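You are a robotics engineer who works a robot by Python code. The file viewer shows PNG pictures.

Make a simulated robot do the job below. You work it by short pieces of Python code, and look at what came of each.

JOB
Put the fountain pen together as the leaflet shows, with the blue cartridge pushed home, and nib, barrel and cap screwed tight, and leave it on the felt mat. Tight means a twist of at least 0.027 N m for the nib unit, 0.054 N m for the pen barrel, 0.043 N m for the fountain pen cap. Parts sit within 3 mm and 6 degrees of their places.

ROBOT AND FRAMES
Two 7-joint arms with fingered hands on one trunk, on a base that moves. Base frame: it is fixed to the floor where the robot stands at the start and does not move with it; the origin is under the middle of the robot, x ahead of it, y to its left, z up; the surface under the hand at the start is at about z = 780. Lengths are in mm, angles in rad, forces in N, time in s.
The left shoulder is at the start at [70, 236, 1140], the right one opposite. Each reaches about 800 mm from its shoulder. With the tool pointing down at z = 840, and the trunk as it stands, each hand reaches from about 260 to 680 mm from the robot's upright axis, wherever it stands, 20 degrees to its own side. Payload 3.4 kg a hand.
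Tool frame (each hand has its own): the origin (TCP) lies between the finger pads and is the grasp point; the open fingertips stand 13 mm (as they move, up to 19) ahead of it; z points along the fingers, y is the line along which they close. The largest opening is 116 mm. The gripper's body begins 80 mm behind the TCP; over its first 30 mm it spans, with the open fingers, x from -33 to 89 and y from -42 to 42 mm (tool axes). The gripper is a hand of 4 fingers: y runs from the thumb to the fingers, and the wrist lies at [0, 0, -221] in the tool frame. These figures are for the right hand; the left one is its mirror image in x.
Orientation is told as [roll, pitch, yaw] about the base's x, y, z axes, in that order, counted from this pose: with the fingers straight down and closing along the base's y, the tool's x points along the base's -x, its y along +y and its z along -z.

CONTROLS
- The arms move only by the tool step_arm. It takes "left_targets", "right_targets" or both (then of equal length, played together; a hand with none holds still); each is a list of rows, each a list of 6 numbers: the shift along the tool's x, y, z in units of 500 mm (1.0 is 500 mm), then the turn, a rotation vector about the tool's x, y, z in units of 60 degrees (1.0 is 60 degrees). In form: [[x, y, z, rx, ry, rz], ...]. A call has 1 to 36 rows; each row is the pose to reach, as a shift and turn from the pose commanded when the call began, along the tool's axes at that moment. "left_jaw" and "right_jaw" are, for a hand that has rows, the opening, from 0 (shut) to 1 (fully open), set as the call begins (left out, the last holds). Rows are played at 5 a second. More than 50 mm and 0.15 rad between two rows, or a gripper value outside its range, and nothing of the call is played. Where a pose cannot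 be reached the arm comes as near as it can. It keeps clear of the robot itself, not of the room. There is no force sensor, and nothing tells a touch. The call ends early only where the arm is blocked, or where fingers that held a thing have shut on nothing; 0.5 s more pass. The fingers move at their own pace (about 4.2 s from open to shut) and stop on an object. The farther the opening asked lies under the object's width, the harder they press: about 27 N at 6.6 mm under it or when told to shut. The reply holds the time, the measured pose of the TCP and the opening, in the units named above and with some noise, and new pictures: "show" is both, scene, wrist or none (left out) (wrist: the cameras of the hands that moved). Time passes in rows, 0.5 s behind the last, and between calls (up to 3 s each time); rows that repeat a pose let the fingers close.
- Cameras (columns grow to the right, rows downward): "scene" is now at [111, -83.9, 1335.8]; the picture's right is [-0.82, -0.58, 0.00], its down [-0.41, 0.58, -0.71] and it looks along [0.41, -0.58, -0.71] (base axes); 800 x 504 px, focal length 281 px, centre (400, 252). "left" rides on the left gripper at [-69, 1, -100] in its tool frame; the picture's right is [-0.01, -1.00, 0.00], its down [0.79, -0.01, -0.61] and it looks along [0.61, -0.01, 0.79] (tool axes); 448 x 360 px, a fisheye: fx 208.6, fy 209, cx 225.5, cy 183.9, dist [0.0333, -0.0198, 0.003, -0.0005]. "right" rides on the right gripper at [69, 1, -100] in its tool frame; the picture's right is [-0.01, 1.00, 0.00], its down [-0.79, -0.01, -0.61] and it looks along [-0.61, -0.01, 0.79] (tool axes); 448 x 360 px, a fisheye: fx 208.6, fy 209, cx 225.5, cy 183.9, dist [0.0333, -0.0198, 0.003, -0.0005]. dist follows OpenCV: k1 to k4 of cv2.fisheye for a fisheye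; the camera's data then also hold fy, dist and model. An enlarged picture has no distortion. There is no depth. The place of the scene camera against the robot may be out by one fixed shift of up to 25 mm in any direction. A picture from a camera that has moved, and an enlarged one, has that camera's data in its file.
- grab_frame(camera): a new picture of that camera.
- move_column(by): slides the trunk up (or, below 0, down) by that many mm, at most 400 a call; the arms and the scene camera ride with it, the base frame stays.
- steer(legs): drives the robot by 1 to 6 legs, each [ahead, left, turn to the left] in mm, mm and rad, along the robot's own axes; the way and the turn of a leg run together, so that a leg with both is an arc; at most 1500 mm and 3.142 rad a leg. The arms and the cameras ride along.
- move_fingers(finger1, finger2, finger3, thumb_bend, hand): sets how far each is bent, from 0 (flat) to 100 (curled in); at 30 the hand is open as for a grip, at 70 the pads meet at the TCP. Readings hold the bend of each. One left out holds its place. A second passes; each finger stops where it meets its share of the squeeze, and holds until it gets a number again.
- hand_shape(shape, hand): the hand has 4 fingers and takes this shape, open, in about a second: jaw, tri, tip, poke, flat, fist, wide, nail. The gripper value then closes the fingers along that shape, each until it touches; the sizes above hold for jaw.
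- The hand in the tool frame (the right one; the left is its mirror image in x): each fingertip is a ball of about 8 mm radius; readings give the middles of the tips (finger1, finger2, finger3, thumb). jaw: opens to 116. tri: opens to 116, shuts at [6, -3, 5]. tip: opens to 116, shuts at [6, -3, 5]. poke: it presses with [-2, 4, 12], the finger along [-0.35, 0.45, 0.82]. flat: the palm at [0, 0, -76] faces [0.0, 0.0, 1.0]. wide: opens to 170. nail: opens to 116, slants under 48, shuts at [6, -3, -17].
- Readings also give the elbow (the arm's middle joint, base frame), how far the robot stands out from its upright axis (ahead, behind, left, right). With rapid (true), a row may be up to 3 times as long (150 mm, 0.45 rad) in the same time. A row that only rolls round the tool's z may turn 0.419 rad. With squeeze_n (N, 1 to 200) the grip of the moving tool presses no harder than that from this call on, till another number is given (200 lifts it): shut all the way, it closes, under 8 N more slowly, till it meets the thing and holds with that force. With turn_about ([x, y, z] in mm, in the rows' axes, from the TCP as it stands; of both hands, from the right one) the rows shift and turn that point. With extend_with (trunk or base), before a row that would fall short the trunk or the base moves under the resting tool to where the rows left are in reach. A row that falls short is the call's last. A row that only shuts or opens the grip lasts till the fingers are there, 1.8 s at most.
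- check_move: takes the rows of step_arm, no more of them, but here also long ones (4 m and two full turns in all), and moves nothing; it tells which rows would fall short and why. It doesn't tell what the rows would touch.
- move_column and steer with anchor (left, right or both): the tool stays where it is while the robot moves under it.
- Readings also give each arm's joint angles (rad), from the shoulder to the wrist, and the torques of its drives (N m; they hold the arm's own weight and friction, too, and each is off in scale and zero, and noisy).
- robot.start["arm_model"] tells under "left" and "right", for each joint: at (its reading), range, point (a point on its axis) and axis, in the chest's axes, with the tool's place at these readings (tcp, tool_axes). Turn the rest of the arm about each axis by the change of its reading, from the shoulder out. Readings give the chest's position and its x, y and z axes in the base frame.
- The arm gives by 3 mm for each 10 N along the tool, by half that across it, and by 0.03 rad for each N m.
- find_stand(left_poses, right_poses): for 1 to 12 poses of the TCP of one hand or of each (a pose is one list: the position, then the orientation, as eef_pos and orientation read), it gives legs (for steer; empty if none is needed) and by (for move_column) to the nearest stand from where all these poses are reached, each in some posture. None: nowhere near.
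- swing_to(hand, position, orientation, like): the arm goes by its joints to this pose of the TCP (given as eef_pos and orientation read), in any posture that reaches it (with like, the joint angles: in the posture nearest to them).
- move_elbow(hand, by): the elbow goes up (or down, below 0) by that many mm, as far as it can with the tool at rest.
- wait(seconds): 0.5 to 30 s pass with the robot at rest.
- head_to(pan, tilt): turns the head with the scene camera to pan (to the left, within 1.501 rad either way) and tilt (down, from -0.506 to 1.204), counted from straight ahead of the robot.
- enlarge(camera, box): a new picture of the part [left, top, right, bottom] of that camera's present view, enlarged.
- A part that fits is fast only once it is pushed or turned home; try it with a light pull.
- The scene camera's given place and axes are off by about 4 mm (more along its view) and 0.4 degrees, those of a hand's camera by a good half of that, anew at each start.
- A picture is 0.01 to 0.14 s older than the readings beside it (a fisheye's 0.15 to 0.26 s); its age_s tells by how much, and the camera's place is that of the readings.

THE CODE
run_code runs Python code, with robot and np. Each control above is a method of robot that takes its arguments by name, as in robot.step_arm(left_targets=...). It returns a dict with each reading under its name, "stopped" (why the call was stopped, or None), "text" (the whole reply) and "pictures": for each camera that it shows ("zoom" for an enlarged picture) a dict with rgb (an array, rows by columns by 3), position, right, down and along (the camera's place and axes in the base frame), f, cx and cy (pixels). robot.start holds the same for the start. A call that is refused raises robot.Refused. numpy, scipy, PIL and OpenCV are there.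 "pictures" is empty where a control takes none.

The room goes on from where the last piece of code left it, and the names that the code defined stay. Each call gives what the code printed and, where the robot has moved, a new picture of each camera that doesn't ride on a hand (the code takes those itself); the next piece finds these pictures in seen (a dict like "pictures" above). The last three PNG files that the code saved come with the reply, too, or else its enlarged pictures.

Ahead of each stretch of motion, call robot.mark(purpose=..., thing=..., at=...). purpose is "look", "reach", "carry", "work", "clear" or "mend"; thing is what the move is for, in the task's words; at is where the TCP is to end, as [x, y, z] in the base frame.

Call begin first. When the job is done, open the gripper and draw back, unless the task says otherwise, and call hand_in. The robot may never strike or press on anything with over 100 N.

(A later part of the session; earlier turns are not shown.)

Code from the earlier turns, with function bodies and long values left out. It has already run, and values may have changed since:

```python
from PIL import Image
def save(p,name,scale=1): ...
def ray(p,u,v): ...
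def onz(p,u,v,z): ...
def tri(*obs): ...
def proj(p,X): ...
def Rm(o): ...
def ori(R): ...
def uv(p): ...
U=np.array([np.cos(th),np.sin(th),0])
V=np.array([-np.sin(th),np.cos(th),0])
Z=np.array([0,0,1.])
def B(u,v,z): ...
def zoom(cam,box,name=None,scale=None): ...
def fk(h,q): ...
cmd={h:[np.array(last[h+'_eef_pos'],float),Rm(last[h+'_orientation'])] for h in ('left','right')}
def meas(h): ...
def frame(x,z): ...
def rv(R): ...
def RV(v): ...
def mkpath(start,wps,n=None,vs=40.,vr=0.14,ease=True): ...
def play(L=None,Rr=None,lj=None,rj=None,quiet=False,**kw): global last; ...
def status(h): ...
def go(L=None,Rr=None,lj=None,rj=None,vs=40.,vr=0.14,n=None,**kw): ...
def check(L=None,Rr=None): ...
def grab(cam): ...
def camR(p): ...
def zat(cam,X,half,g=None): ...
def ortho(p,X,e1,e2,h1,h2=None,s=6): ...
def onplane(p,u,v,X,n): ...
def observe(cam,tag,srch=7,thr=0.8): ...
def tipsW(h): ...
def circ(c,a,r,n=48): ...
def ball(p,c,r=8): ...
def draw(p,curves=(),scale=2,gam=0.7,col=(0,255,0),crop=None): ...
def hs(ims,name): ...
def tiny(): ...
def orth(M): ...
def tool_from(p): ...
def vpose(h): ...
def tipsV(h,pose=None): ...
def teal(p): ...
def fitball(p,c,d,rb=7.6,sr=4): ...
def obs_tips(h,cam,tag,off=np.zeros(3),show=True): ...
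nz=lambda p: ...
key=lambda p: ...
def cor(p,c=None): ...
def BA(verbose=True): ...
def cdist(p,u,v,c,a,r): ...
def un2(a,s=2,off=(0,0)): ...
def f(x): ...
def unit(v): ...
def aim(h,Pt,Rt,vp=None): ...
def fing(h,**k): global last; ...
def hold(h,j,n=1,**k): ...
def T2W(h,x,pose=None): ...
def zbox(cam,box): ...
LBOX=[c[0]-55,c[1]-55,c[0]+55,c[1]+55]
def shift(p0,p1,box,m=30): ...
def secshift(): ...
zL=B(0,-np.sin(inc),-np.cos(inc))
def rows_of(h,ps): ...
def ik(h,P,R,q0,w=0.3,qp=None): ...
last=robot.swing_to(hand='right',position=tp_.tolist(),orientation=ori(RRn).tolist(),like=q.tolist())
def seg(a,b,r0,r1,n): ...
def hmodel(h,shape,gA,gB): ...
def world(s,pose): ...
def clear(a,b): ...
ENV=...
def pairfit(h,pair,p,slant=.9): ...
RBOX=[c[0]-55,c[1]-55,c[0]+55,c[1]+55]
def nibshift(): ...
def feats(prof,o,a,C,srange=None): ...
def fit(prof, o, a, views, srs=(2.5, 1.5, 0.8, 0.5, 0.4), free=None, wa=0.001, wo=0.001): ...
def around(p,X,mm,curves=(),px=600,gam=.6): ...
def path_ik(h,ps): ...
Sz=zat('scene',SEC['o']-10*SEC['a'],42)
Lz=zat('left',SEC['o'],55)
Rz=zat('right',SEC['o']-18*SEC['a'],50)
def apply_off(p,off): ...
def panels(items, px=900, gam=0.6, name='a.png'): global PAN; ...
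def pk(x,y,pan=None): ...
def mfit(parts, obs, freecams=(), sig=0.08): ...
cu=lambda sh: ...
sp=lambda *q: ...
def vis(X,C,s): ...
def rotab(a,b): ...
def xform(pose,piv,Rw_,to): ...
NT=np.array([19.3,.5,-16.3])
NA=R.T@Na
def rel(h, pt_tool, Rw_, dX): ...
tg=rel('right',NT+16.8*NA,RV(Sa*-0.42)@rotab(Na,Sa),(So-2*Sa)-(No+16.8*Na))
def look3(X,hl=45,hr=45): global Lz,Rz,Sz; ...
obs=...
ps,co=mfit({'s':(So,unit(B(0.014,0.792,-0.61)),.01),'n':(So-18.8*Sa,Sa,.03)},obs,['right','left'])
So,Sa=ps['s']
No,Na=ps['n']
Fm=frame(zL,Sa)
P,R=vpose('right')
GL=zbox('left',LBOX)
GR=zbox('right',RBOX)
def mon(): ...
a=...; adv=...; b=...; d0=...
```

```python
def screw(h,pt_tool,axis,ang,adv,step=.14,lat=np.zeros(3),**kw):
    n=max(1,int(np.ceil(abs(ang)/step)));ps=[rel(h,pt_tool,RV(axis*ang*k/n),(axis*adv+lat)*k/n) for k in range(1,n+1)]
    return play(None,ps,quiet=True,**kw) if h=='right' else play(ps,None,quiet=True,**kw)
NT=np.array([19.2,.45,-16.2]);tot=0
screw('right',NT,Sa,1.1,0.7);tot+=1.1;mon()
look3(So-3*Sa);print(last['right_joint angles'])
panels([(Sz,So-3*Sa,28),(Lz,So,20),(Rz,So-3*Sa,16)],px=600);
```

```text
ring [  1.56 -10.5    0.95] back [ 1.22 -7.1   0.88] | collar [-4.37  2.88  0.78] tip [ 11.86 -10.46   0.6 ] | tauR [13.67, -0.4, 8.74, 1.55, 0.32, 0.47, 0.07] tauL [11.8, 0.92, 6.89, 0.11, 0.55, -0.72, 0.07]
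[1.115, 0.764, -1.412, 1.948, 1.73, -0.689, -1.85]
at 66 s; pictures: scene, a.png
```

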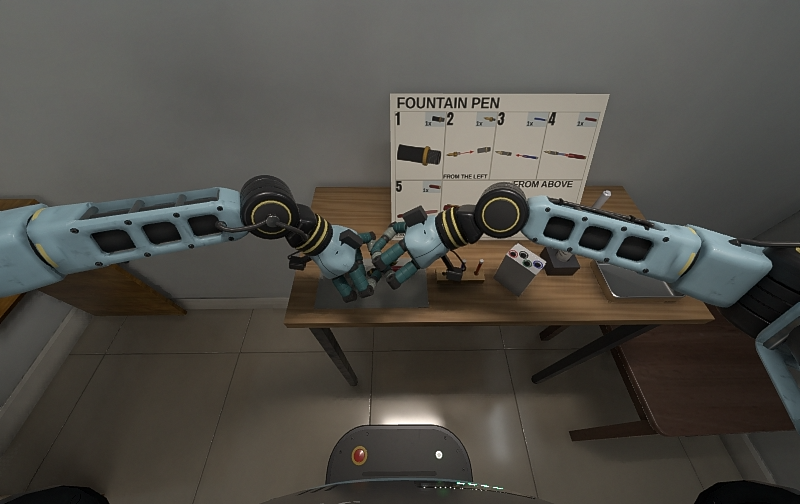

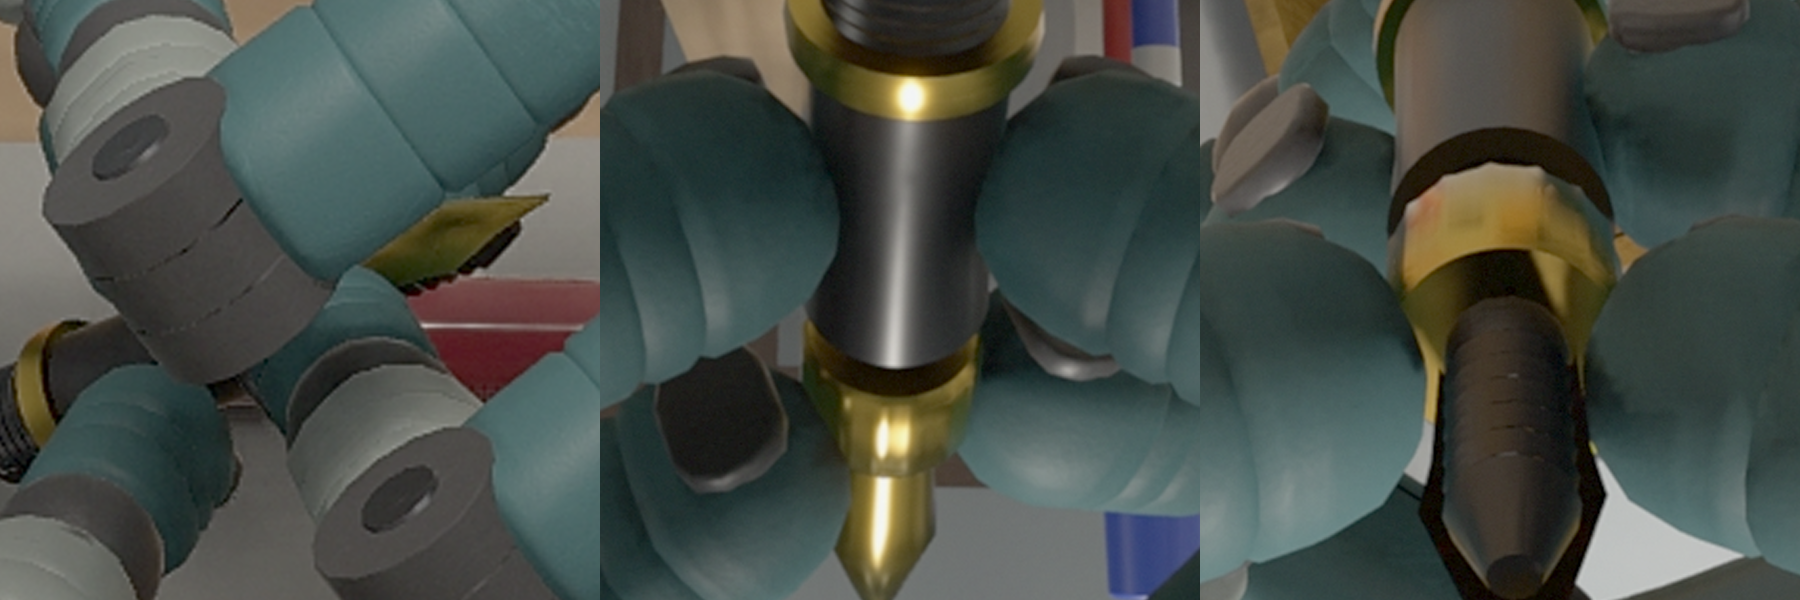

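```python
Lz=zbox('left',LBOX);PL_,RL_=vpose('left')
F=fit('sec',So+1*zL,Sa,[(Sz,[(10,36)]),(Lz,None)],srs=(1.5,1,.6,.4,.3),free=[1]);print(F['txt'])
print('in tool',RL_.T@(F['o']+F['off'][1]-PL_),RL_.T@F['a'],' (was [31.36 -0.21 -16.9] [-0.998 -0.023 0.055])')
status('left');status('right')
print(shift(GL,Lz,(40,230,170,310)),shift(GL,Lz,(280,230,410,310)))
panels([(Sz,So+12*Sa,22,[F['pts'][0]]),(Lz,So+15*Sa,22,[F['pts'][1]]),(GL,So+15*Sa,22)],px=600);
```

```text
o [ 559.04 -360.98  889.05] a [ 0.019  0.776 -0.63 ] n [148, 290] med 0.06 off [array([ 0.4, -0.2,  0.2])]
in tool [ 30.836  -0.313 -15.875] [-0.997 -0.028  0.07 ]  (was [31.36 -0.21 -16.9] [-0.998 -0.023 0.055])
left t 66.4 pos [ 559.858 -343.496  859.1  ] err [ 0.458  1.436 -0.012] [ 0.004 -0.002 -0.003] gap 2.0 bend [75.0, 73.0, 72.0, 55.0] 
  tips [[-19.1, 7.3, -18.3], [19.1, 11.7, -17.4], [19.6, -12.9, -18.2], [-19.1, -5.5, -18.2]] 
  q [1.36, 0.901, -1.655, 2.028, -1.497, 0.86, 1.023] tau [11.8, 0.92, 6.89, 0.11, 0.55, -0.72, 0.07]
right t 66.4 pos [ 567.261 -344.058  901.2  ] err [1.309 2.208 1.124] [-0.004 -0.001  0.004] gap 4.9 bend [73.0, 76.0, 76.0, 48.0] 
  tips [[19.5, 12.3, -18.1], [-19.3, 7.0, -19.7], [-19.1, -6.3, -19.4], [19.2, -11.4, -17.7]] 
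  q [1.115, 0.764, -1.412, 1.948, 1.73, -0.689, -1.85] tau [13.67, -0.4, 8.74, 1.55, 0.32, 0.47, 0.07]
[2.22 1.41 0.99] [ 0.06 -1.11  0.94]
at 66 s; pictures: a.png
```

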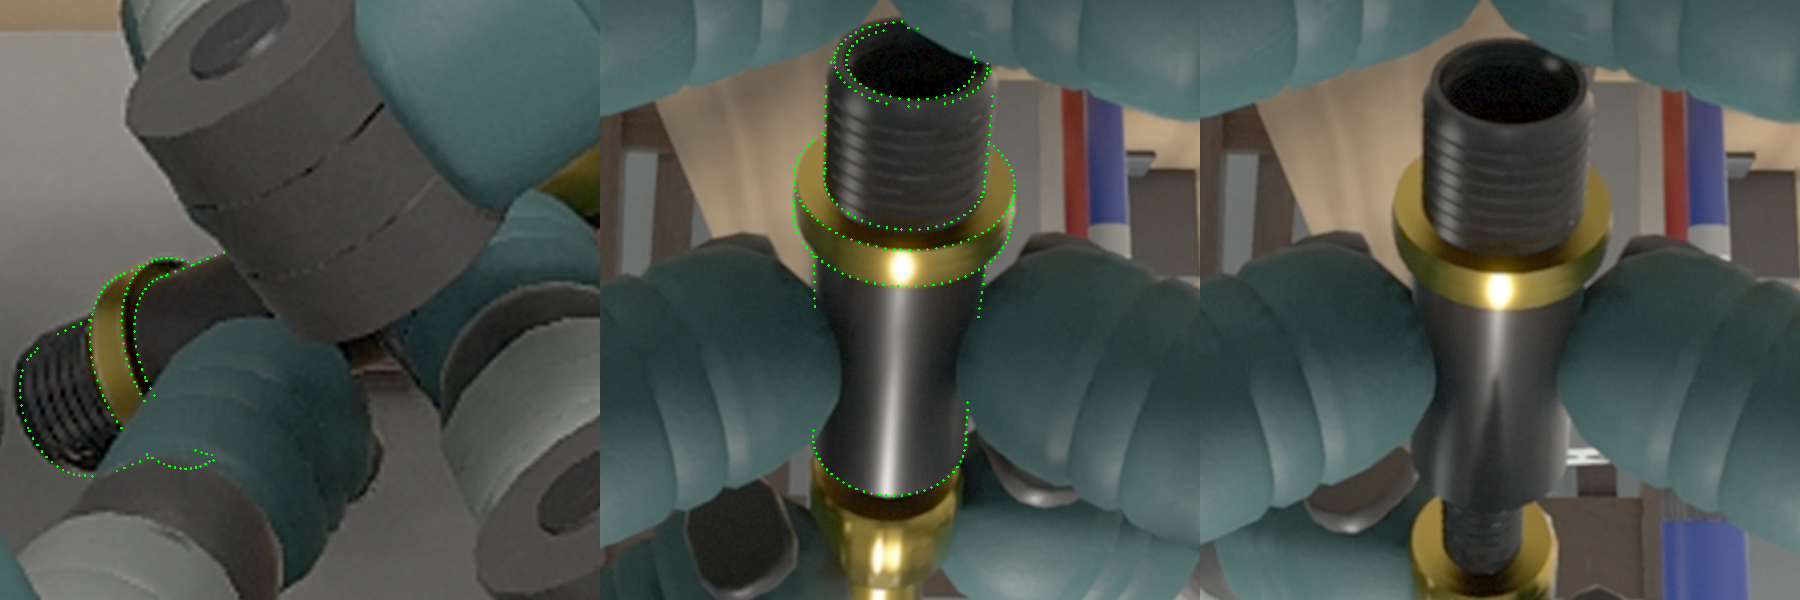

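```python
def crop(p,box,sc,gam=.6):
    im=Image.fromarray((255*(np.asarray(p['rgb'])/255.)**gam).astype(np.uint8)).crop(box);return im.resize((int(im.width*sc),int(im.height*sc)),Image.BICUBIC)
Rn=zbox('right',RBOX)
for p in (a,Lz):
    I=np.asarray(p['rgb'],float)
    for x0 in (205,222):
        pr=I[305:375,x0:x0+6].mean(1);g=np.linalg.norm(np.diff(pr,axis=0),axis=1)
        pks=[i for i in range(1,len(g)-1) if g[i]>g[i-1] and g[i]>=g[i+1] and g[i]>7]
        print([(round(305.5+i+(g[i-1]-g[i+1])/(2*(g[i-1]-2*g[i]+g[i+1])),2),int(g[i])) for i in pks])
hs([crop(a,(160,280,280,420),4),crop(Lz,(160,280,280,420),4),crop(b,(150,90,310,380),2.2),crop(Rn,(150,90,310,380),2.2)],'a.png')
```

```text
[(np.float64(326.95), 11), (np.float64(339.69), 19), (np.float64(350.6), 8), (np.float64(361.7), 7), (np.float64(370.22), 9)]
[(np.float64(329.72), 28), (np.float64(342.35), 32), (np.float64(353.23), 28), (np.float64(361.4), 17), (np.float64(365.1), 9)]
[(np.float64(320.53), 15), (np.float64(333.29), 27), (np.float64(367.79), 13)]
[(np.float64(322.84), 77), (np.float64(335.22), 24), (np.float64(338.75), 27), (np.float64(346.18), 38), (np.float64(358.77), 45), (np.float64(367.28), 17), (np.float64(369.4), 10)]
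at 66 s; pictures: a.png
```

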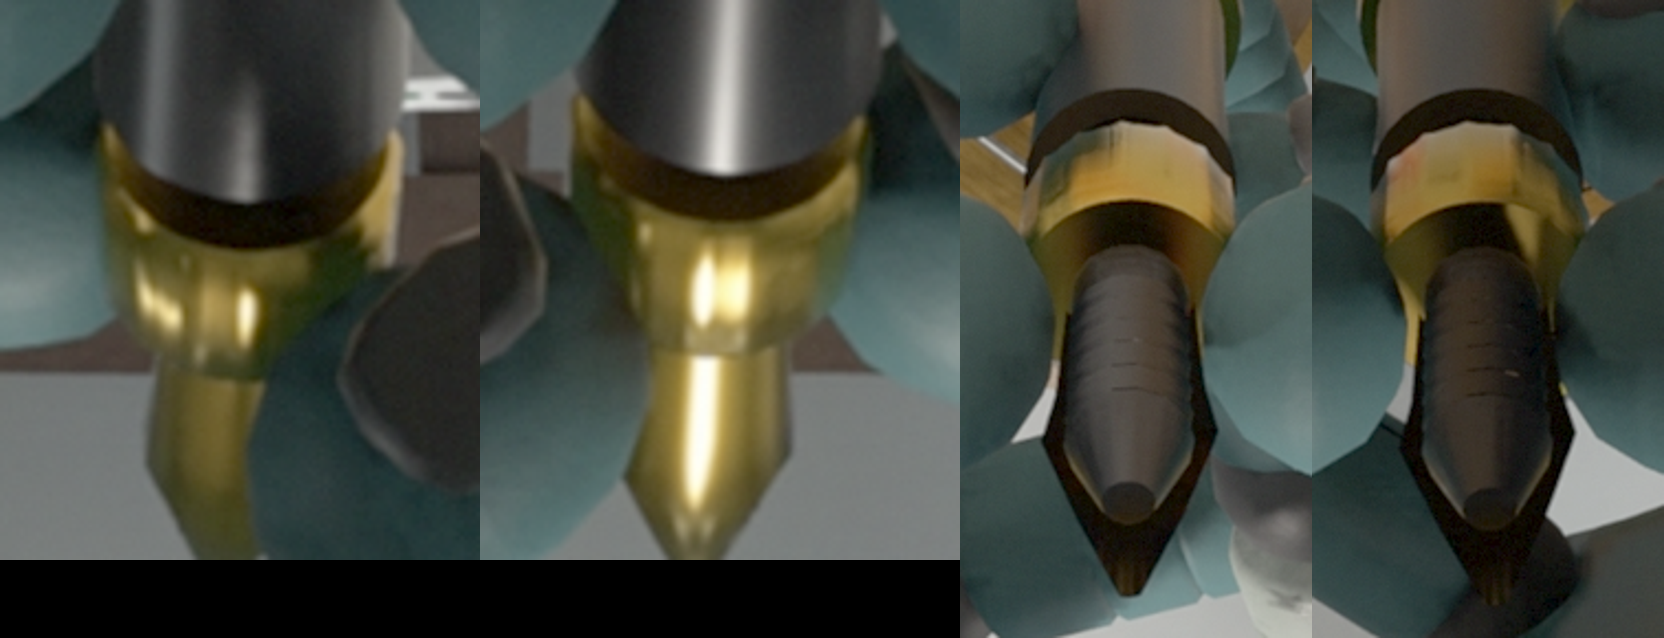

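```python
def gappx(p):
    I=np.asarray(p['rgb'],float);pr=I[295:385,218:228].mean(1);g=np.linalg.norm(np.diff(pr,axis=0),axis=1)
    pks=[i for i in range(1,len(g)-1) if g[i]>g[i-1] and g[i]>=g[i+1] and g[i]>10]
    return [(round(float(295.5+i+(g[i-1]-g[i+1])/(2*(g[i-1]-2*g[i]+g[i+1]))),2),int(g[i])) for i in pks]
GL=Lz;GR=Rn;zLt=RL_[:,2]
screw('right',NT,Sa,0.5,-0.2,lat=-1.3*zLt);tot+=.5;a,b,s,n=mon();print(gappx(a))
Sz=zat('scene',So,42);PL_,RL_=vpose('left')
F=fit('sec',F['o'],F['a'],[(Sz,[(10,36)]),(a,None)],srs=(1.5,1,.6,.4,.3),free=[1]);print(F['txt'])
print('in tool',RL_.T@(F['o']+F['off'][1]-PL_),RL_.T@F['a'])
panels([(Sz,So+5*Sa,28,[F['pts'][0]]),(a,So+12*Sa,25),(b,So-8*Sa,20)],px=600);
```

```text
ring [ 2.05 -3.06  0.97] back [ 3.22 -1.03  0.91] | collar [-5.83  2.84  0.87] tip [ 8.72 -0.6   0.34] | tauR [15.47, -0.11, 9.03, 1.63, 0.43, 0.39, 0.09] tauL [11.88, 0.6, 6.73, -0.11, 0.44, -0.52, 0.1]
[(338.76, 30), (353.33, 10), (374.5, 41)]
o [ 558.78 -361.01  889.87] a [ 0.044  0.736 -0.676] n [138, 286] med 0.06 off [array([ 0.3, -0. ,  0.2])]
in tool [ 30.992  -0.061 -16.631] [-0.99  -0.053  0.131]
at 68 s; pictures: scene, a.png
```

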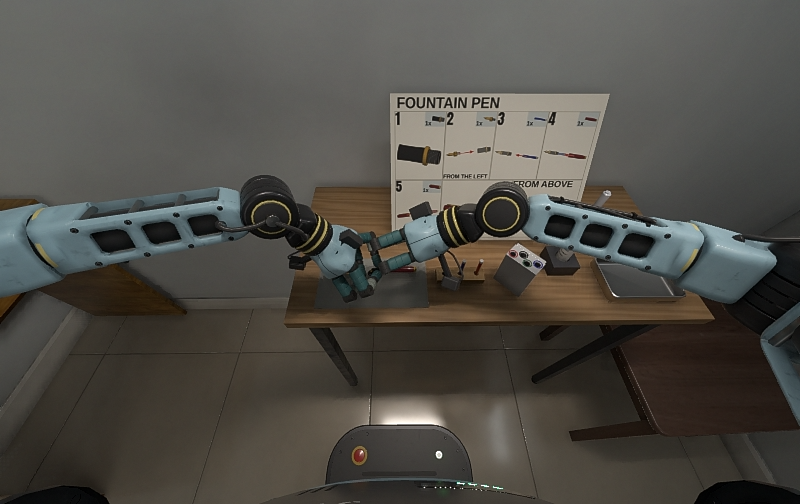

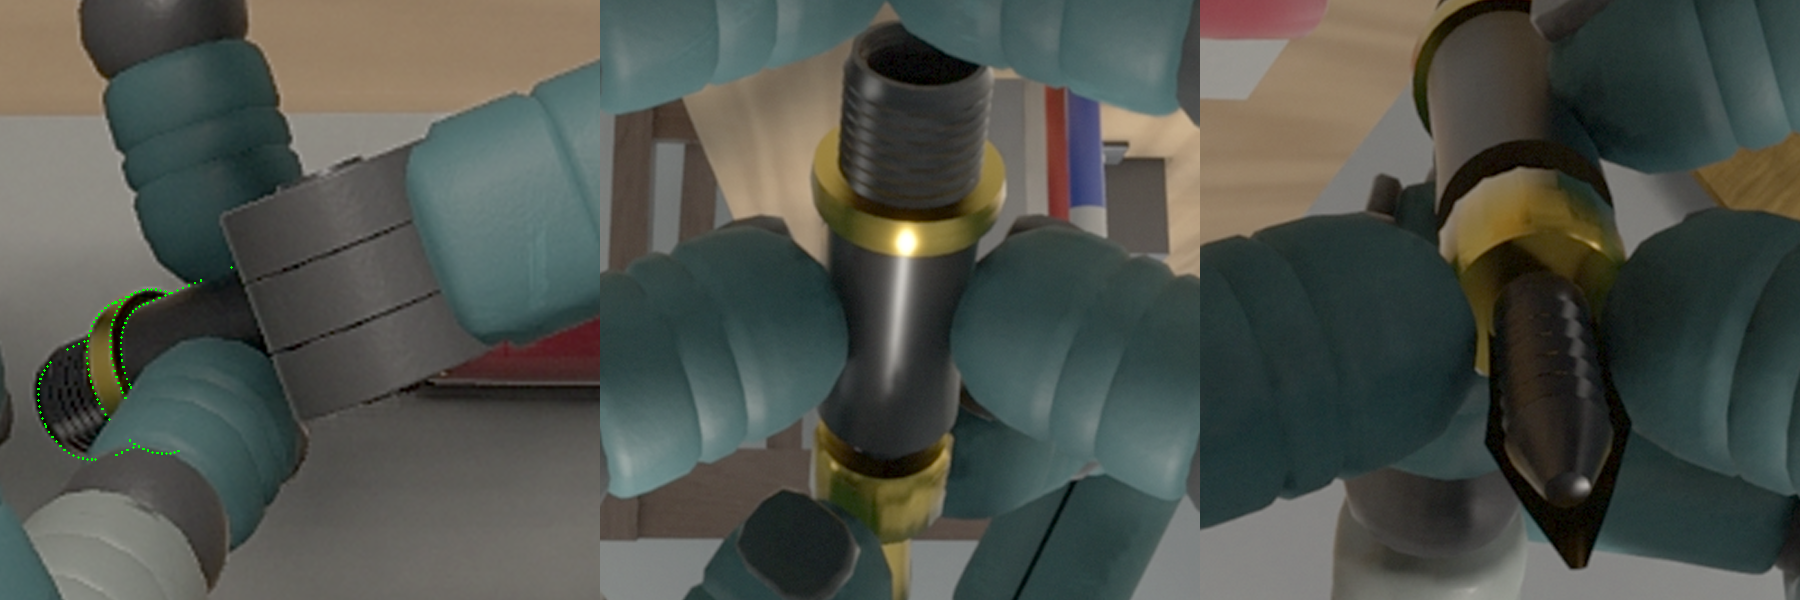

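```python
panels([(a,F['o']-4*F['a'],14),(b,F['o']-4*F['a'],20)],px=800);
I=np.asarray(a['rgb'],float)[315:345,217:224].mean(1);print(I.round().astype(int).tolist())
```

```text
[[10, 11, 11], [11, 12, 12], [10, 11, 12], [10, 11, 11], [10, 11, 11], [10, 11, 11], [10, 12, 11], [10, 11, 11], [10, 11, 11], [10, 11, 11], [8, 9, 9], [7, 9, 8], [5, 7, 6], [4, 3, 3], [3, 2, 1], [2, 1, 0], [2, 1, 0], [2, 1, 1], [2, 1, 0], [2, 1, 0], [1, 0, 0], [2, 1, 0], [2, 1, 0], [6, 4, 0], [26, 23, 5], [45, 39, 12], [55, 47, 13], [61, 52, 15], [66, 56, 17], [67, 56, 16]]
at 68 s; pictures: a.png
```

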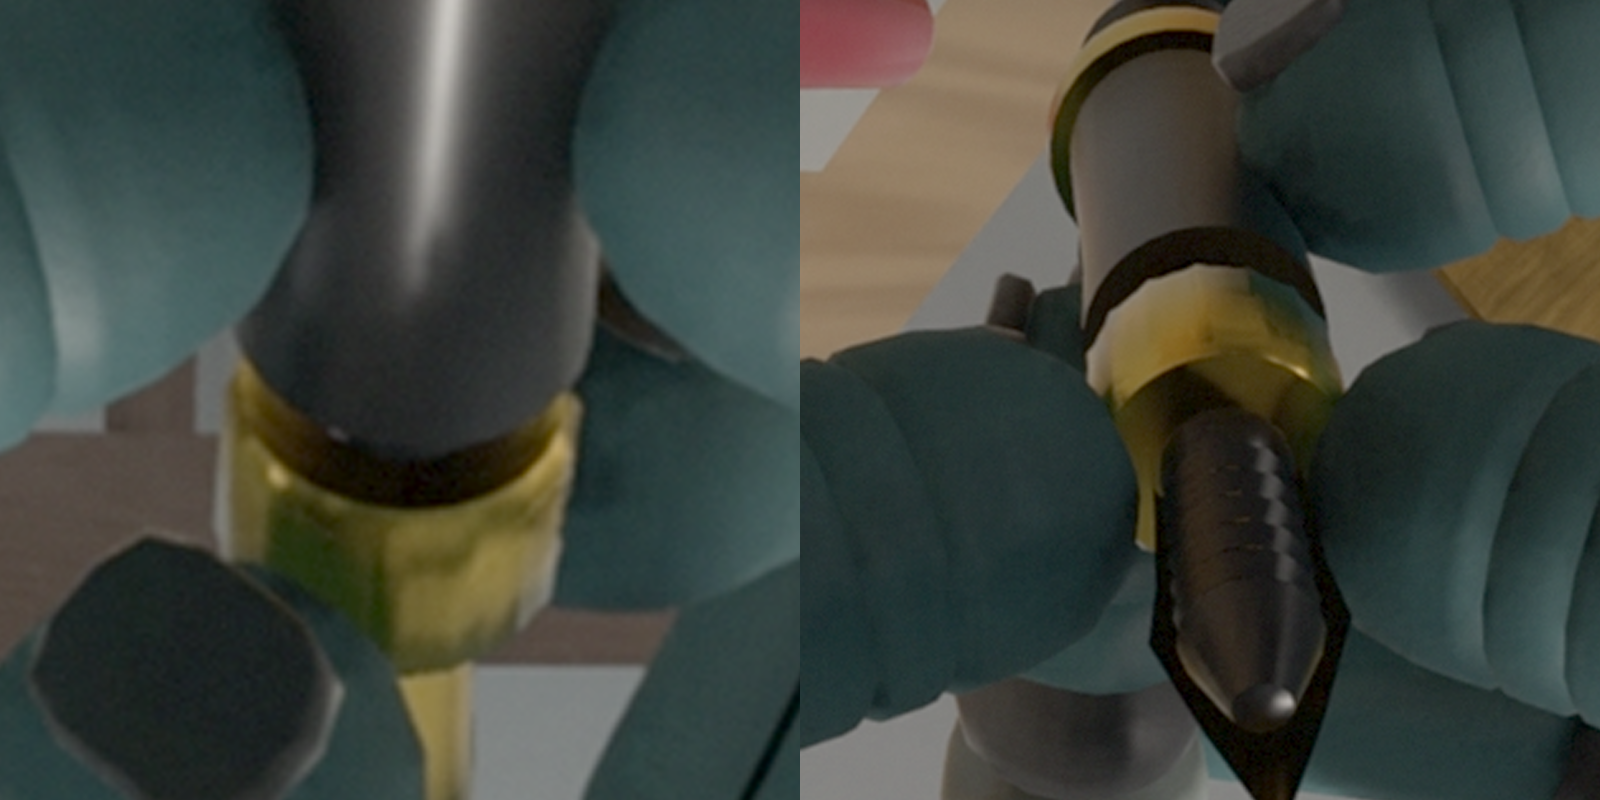

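```python
NT=np.array([19.4,-0.1,-16.2])
def secfit(F,rng=(10,36),srs=(1.5,1,.6,.4,.3)):
    global Sz,Lz,PL_,RL_
    Sz=zat('scene',F['o'],42);Lz=zbox('left',LBOX);PL_,RL_=vpose('left')
    F=fit('sec',F['o'],F['a'],[(Sz,[rng]),(Lz,None)],srs=srs,free=[1])
    o=RL_.T@(F['o']+F['off'][1]-PL_);a=RL_.T@F['a'];F['pin']=o+a*(19-o[0])/a[0];F['ot']=o;F['at']=a
    print('sec in tool',o,a,'pinch',F['pin'],'world',uv(F['o']),uv(F['a']));return F
hl=world(hmodel('left','nail',0,12),vpose('left'));dv=vpose('right')[0]-cmd['right'][0]
print([clear(hl,world(hmodel('right','nail',12,0),rel('right',NT,RV(F['a']*t),dv)))[0] for t in np.arange(0,4.3,.3)])
for k in range(3):
    GL=zbox('left',LBOX);GR=zbox('right',RBOX)
    screw('right',NT,F['a'],1.0 if k==0 else 1.5,0.3 if k==0 else .45,lat=-0.4*RL_[:,1]*(k==0));tot+=1.0 if k==0 else 1.5
    a,b,s,n=mon();print(gappx(a),last['right_joint angles']);F=secfit(F)
    if F['pin'][2]>-14.6 or last['stopped'] or abs(F['at'][2]-.12)>.06 or abs(F['at'][1]+.02)>.06: break
panels([(Sz,So+5*Sa,28,[F['pts'][0]]),(a,So+12*Sa,25),(b,So-8*Sa,20)],px=600);
```

```text
[10.1, 10.7, 11.8, 13.4, 11.8, 10.2, 8.7, 7.6, 6.9, 6.7, 7.3, 7.0, 4.8, 5.5, 5.7]
ring [-2.32 -1.95  0.96] back [-4.67 -2.64  0.96] | collar [13.01 -1.19  0.68] tip [8.1  6.83 0.65] | tauR [14.0, 0.06, 8.81, 1.23, 0.05, 0.55, 0.09] tauL [11.34, 0.64, 6.38, 0.09, 0.56, -0.45, 0.09]
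[(327.21, 106), (340.38, 21)] [1.196, 0.817, -1.548, 2.004, 1.518, -0.564, -0.166]
sec in tool [ 30.984  -0.614 -17.217] [-0.984 -0.014  0.176] pinch [ 19.     -0.784 -15.08 ] world [ 559.389 -360.6    890.174] [ 0.005  0.706 -0.708]
ring [-4.29 25.75  0.39] back [-4.47 -3.66  0.67] | collar [ -5.44 -13.72   0.73] tip [ -1.18 -28.66   0.91] | tauR [14.09, -0.75, 8.69, 1.24, -0.01, 0.49, 0.07] tauL [11.51, 1.39, 6.32, -0.14, 0.48, -0.46, 0.05]
[(304.39, 35), (319.12, 35), (343.31, 54), (362.65, 128), (371.24, 12), (378.57, 11), (381.49, 12)] [1.175, 0.768, -1.475, 2.098, 1.257, -0.883, 1.613]
sec in tool [ 31.354  -0.617 -15.364] [-0.987  0.002  0.162] pinch [ 19.     -0.598 -13.331] world [ 558.915 -361.694  888.778] [-0.01   0.715 -0.699]
at 73 s; pictures: scene, a.png
```

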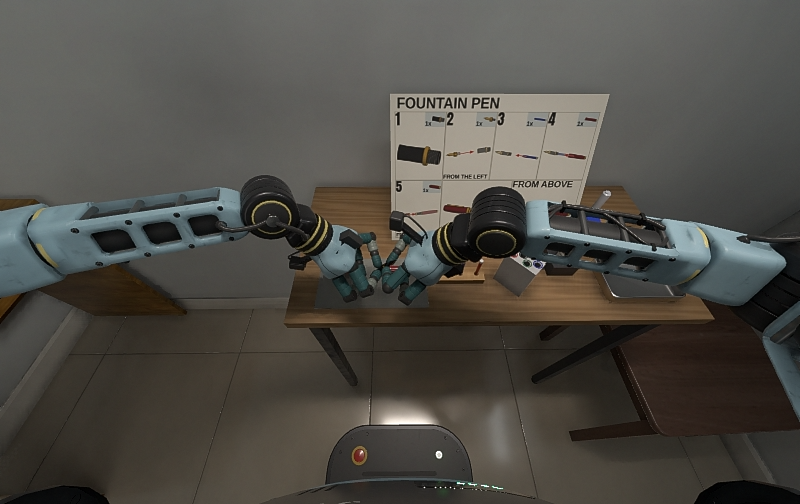

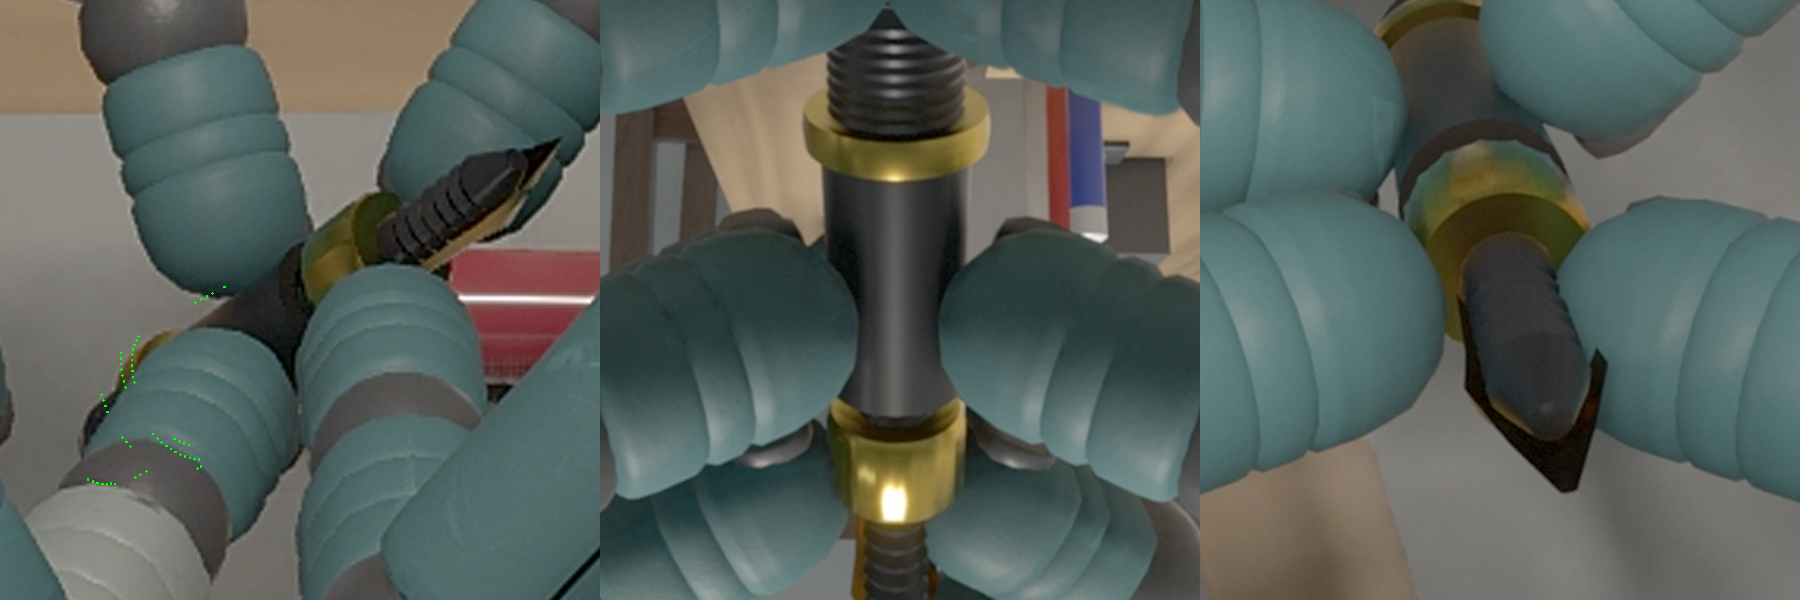

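```python
robot.mark(purpose='mend',thing='nib unit',at=cmd['right'][0].tolist())
GL=zbox('left',LBOX)
hold('right',22)
Lz=zbox('left',LBOX);print(shift(GL,Lz,(165,110,285,190)),shift(GL,Lz,(185,300,255,370)))
Sz=zat('scene',So,42);Rz=zat('right',So-3*Sa,55)
panels([(Sz,So,30),(Lz,So+10*Sa,26),(Rz,So-4*Sa,22)],px=660);
```

```text
right t 74.1 pos [ 556.55  -372.906  870.9  ] err [0.232 0.583 0.448] [-0.     0.005  0.004] gap 22.0 bend [67.0, 68.0, 68.0, 48.0] 
  tips [[19.3, 19.2, -18.2], [-19.5, 18.7, -16.9], [-18.8, -19.3, -18.2], [18.3, -18.6, -16.9]] 
  q [1.175, 0.768, -1.475, 2.098, 1.257, -0.883, 1.611] tau [13.86, -0.53, 7.96, 1.18, -0.04, 0.44, 0.03]
[13.16  1.81  0.58] [20.  30.   0.4]
at 74 s; pictures: scene, a.png
```

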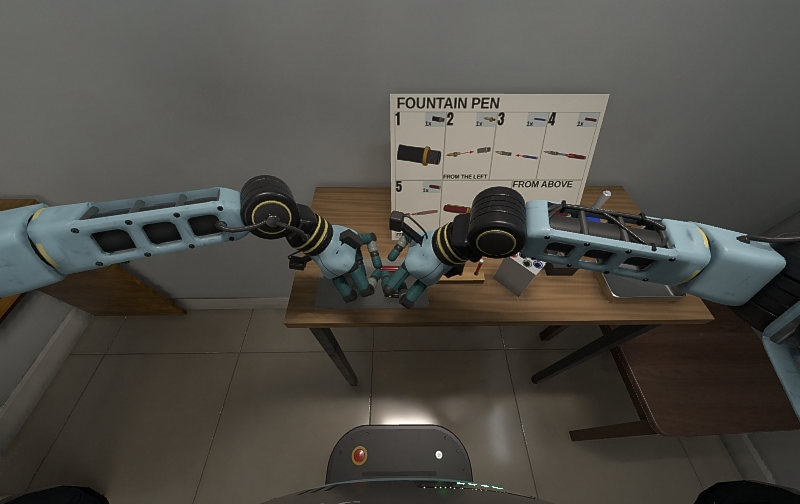

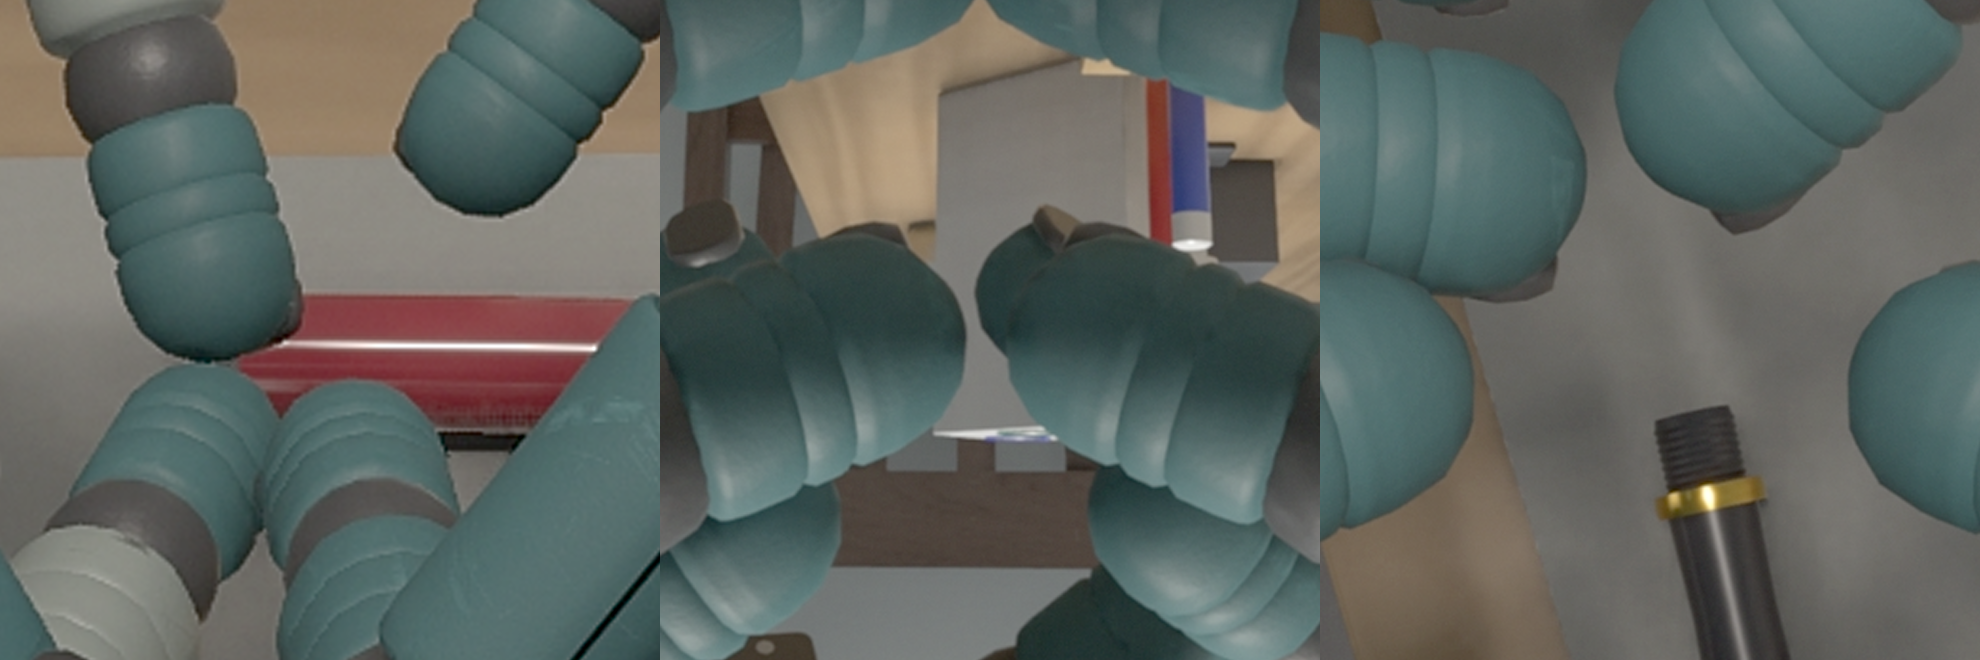

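```python
X=onz(*pk(1712,497),790.5);print(uv(X))
Rz=zat('right',X-12*V,45);Lz=zat('left',X-12*V,45);Sz=zat('scene',X,42)
panels([(Sz,X-15*V,45),(Lz,X-15*V,36),(Rz,X-15*V,36)],px=660);status('left')
```

```text
[ 558.195 -369.677  790.5  ]
left t 74.1 pos [ 559.936 -343.68   859.3  ] err [0.536 1.252 0.188] [ 0.002 -0.004 -0.002] gap 0.0 bend [76.0, 75.0, 74.0, 55.0] 
  tips [[-19.2, 7.1, -18.1], [19.2, 9.2, -19.0], [18.6, -10.9, -17.7], [-19.1, -4.9, -17.6]] 
  q [1.36, 0.899, -1.655, 2.028, -1.499, 0.862, 1.023] tau [11.3, 1.01, 6.25, -0.13, 0.49, -0.39, 0.06]
at 74 s; pictures: a.png
```

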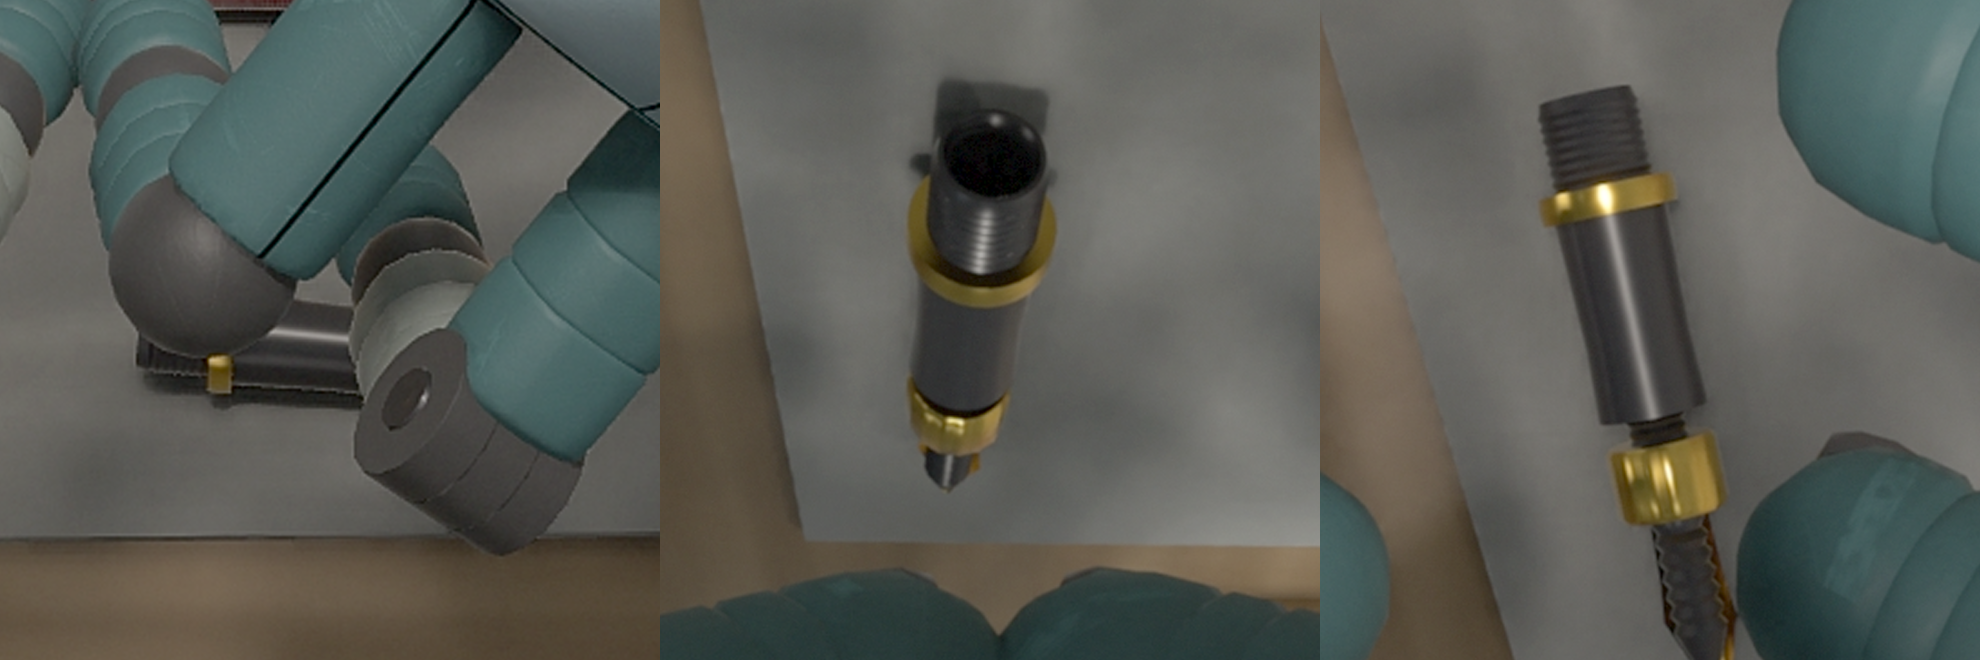

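```python
xb=onz(*pk(1586,95),791);xf=onz(*pk(1652,414),789.2);print('gap',np.linalg.norm(onz(*pk(1662,441),789.1)-xf))
FM=fit('sec',xf,xb-xf,[(Lz,[(5,36)]),(Rz,None)],srs=(2,1.2,.8,.5,.3),free=[0,1]);print(FM['txt'])
panels([(Sz,X-15*V,36,[circ(FM['o']+FM['a']*s,FM['a'],7.7) for s in (22.3,25.5)]+[circ(FM['o']+FM['a']*35.2,FM['a'],5.1)]),(Lz,X-5*V,22,[FM['pts'][0]]),(Rz,X-5*V,22,[FM['pts'][1]])],px=500)
ax=unit(np.r_[FM['a'][:2],0.06]);RLp=frame(ax,-Z+ax*(ax@Z));PAl=np.array([-19,0.5,-18.0])
pin=FM['o']+15*FM['a'];pin[2]=796
p0,R_=cmd['left']
Lw=[(p0+B(0,25,12),RV(U*.15)@R_),(B(560,-335,858),RV(-U*0.15)@frame(-U,-Z)),(pin+35*Z-RLp@PAl,RV(Z*.2)@RLp),(pin-RLp@PAl,RLp)]
inc=np.radians(40);aP=B(0,np.cos(inc),-np.sin(inc));zL=B(0,-np.sin(inc),-np.cos(inc));WP=B(570,-350,855)
Rt=frame(zL,aP)@RV([0,0,-0.5]);p1,R1=cmd['right'];ps=B(560,-520,990)
Rw=[(p1-45*R1[:,2]+10*Z,R1@RV([0,0,-.3])),(ps*.85+p1*.15,Rt@RV([0,0,2.2])),(ps,Rt)]
a=mkpath(cmd['left'],Lw,32);b=mkpath(cmd['right'],Rw,32);print(len(a),len(b))
print([clear(world(hmodel('left','nail',25,25),x),world(hmodel('right','nail',26,26),y))[0] for x,y in zip(a,b)])
ENV['barrel']=np.array(seg(B(619,-352,790),B(617.5,-421,790),7.6,6.5,14));ENV['cap']=np.array(seg(B(619.5,-290,791.3),B(619.5,-241,791.3),8.8,8,10))
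for n,e in ENV.items(): print(n,min(clear(world(hmodel('right','nail',26,26),y),e) for y in b),min(clear(world(hmodel('left','nail',25,25),y),e) for y in a+[(a[-1][0]-5*Z,RLp)]))
check(a,b);
```

```text
gap 3.1577639792108045
o [ 555.41 -394.03  787.67] a [0.083 0.995 0.056] n [292, 286] med 0.07 off [array([-0.4, -0.7, -0.5]), array([0.4, 0.7, 0.5])]
32 32
[20.4, 48.5, 67.5, 76.3, 81.1, 85.8, 90.1, 94.5, 98.9, 103.2, 107.3, 111.2, 114.6, 117.4, 120.2, 122.8, 119.4, 116.9, 115.1, 114.1, 113.6, 113.8, 111.6, 102.8, 96.4, 92.8, 92.3, 91.9, 86.2, 83.2, 83.1, 83.8]
blue (86.7, 54, 11) (77.2, 135, 11)
red (95.1, 75, 11) (104.5, 135, 11)
box (67.5, 75, 4) (135.7, 135, 4)
barrel (90.8, 47, 12) (3.6, 12, 6)
cap (137.1, 0, 0) (41.1, 54, 0)
every row is in reach
left fingertips at the last pose, as now bent (base frame): [[371.0, -568.0, 795.0], [390.0, -535.0, 799.0], [373.0, -526.0, 798.0], [360.0, -562.0, 795.0]]
right fingertips at the last pose, as now bent (base frame): [[295.0, -721.0, 982.0], [287.0, -693.0, 1007.0], [322.0, -696.0, 1021.0], [331.0, -723.0, 995.0]]
at 74 s; pictures: scene, a.png
```

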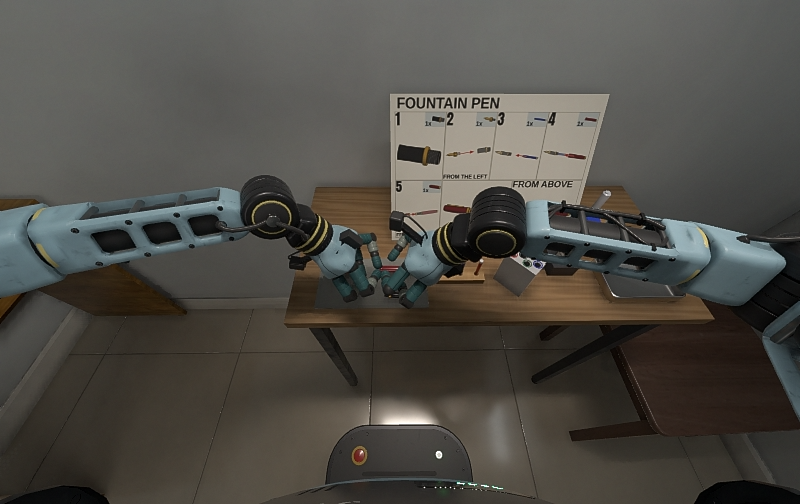

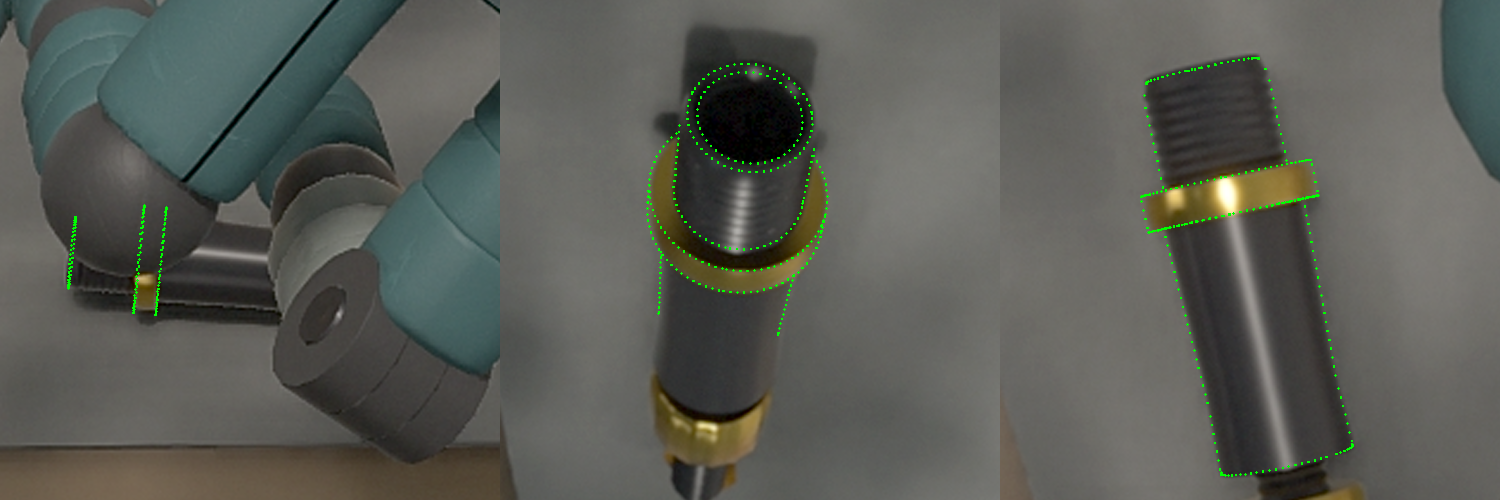

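```python
pin=FM['o']+17*FM['a'];pin[2]=796
Lw=Lw[:2]+[(pin+35*Z-RLp@PAl,RV(Z*.2)@RLp),(pin-RLp@PAl,RLp)]
a=mkpath(cmd['left'],Lw,32)
robot.mark(purpose='mend',thing='grip section with nib unit',at=Lw[-1][0].tolist())
play(a,b,lj=22)
observe('left','left6');BA(False)
A1=zat('left',pin-5*Z,60);tf=pairfit('left','A',A1);print(tf,uv(T2W('left',tf.mean(0))))
Sz=zat('scene',pin,42)
F=fit('sec',FM['o'],FM['a'],[(Sz,None),(A1,None)],srs=(2,1.2,.8,.5,.3),free=[1],wa=30);print(F['txt'],uv(F['o']+F['off'][1]+17*F['a']))
panels([(Sz,pin,36,[F['pts'][0]]),(A1,pin-5*Z,26,[F['pts'][1]])],px=500);
```

```text
left t 81.7 pos [ 556.926 -357.873  777.   ] err [-1.085 -0.769 -2.172] [ 0.003  0.01  -0.008] gap 21.7 bend [67.0, 67.0, 67.0, 48.0] 
  tips [[-19.7, 19.6, -18.7], [19.5, 19.4, -17.0], [19.7, -18.4, -17.4], [-19.2, -19.3, -17.3]] 
  q [1.459, 0.325, -1.883, 1.712, -1.749, 1.309, -1.778] tau [13.41, 0.77, 6.28, -0.82, 0.32, 0.03, 0.07]
right t 81.7 pos [ 560.967 -519.454  989.6  ] err [ 0.967  0.546 -0.4  ] [ 0.    -0.004  0.002] gap 21.4 bend [67.0, 68.0, 68.0, 48.0] 
  tips [[19.3, 19.2, -18.2], [-19.5, 18.7, -16.9], [-18.8, -19.3, -18.2], [18.3, -18.6, -16.9]] 
  q [0.965, 1.234, -0.925, 2.072, 2.098, -1.129, -2.985] tau [11.15, 2.41, 8.12, 0.51, 0.28, 0.42, 0.06]
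left [('c4', 0.86, -1.6, 1.1)]
rms 0.1366190981896886 0.5562692613029567 bad [] matz [782.892 782.865 782.986 782.954]
[[-19.285  18.724 -18.76 ]
 [-18.51  -18.939 -17.632]] [ 555.814 -377.775  794.801]
o [ 556.19 -393.33  787.07] a [0.079 0.99  0.117] n [63, 327] med 0.07 off [array([-0.7, -0.1, -0.3])] [ 556.786 -376.57   788.761]
at 82 s; pictures: scene, a.png
```

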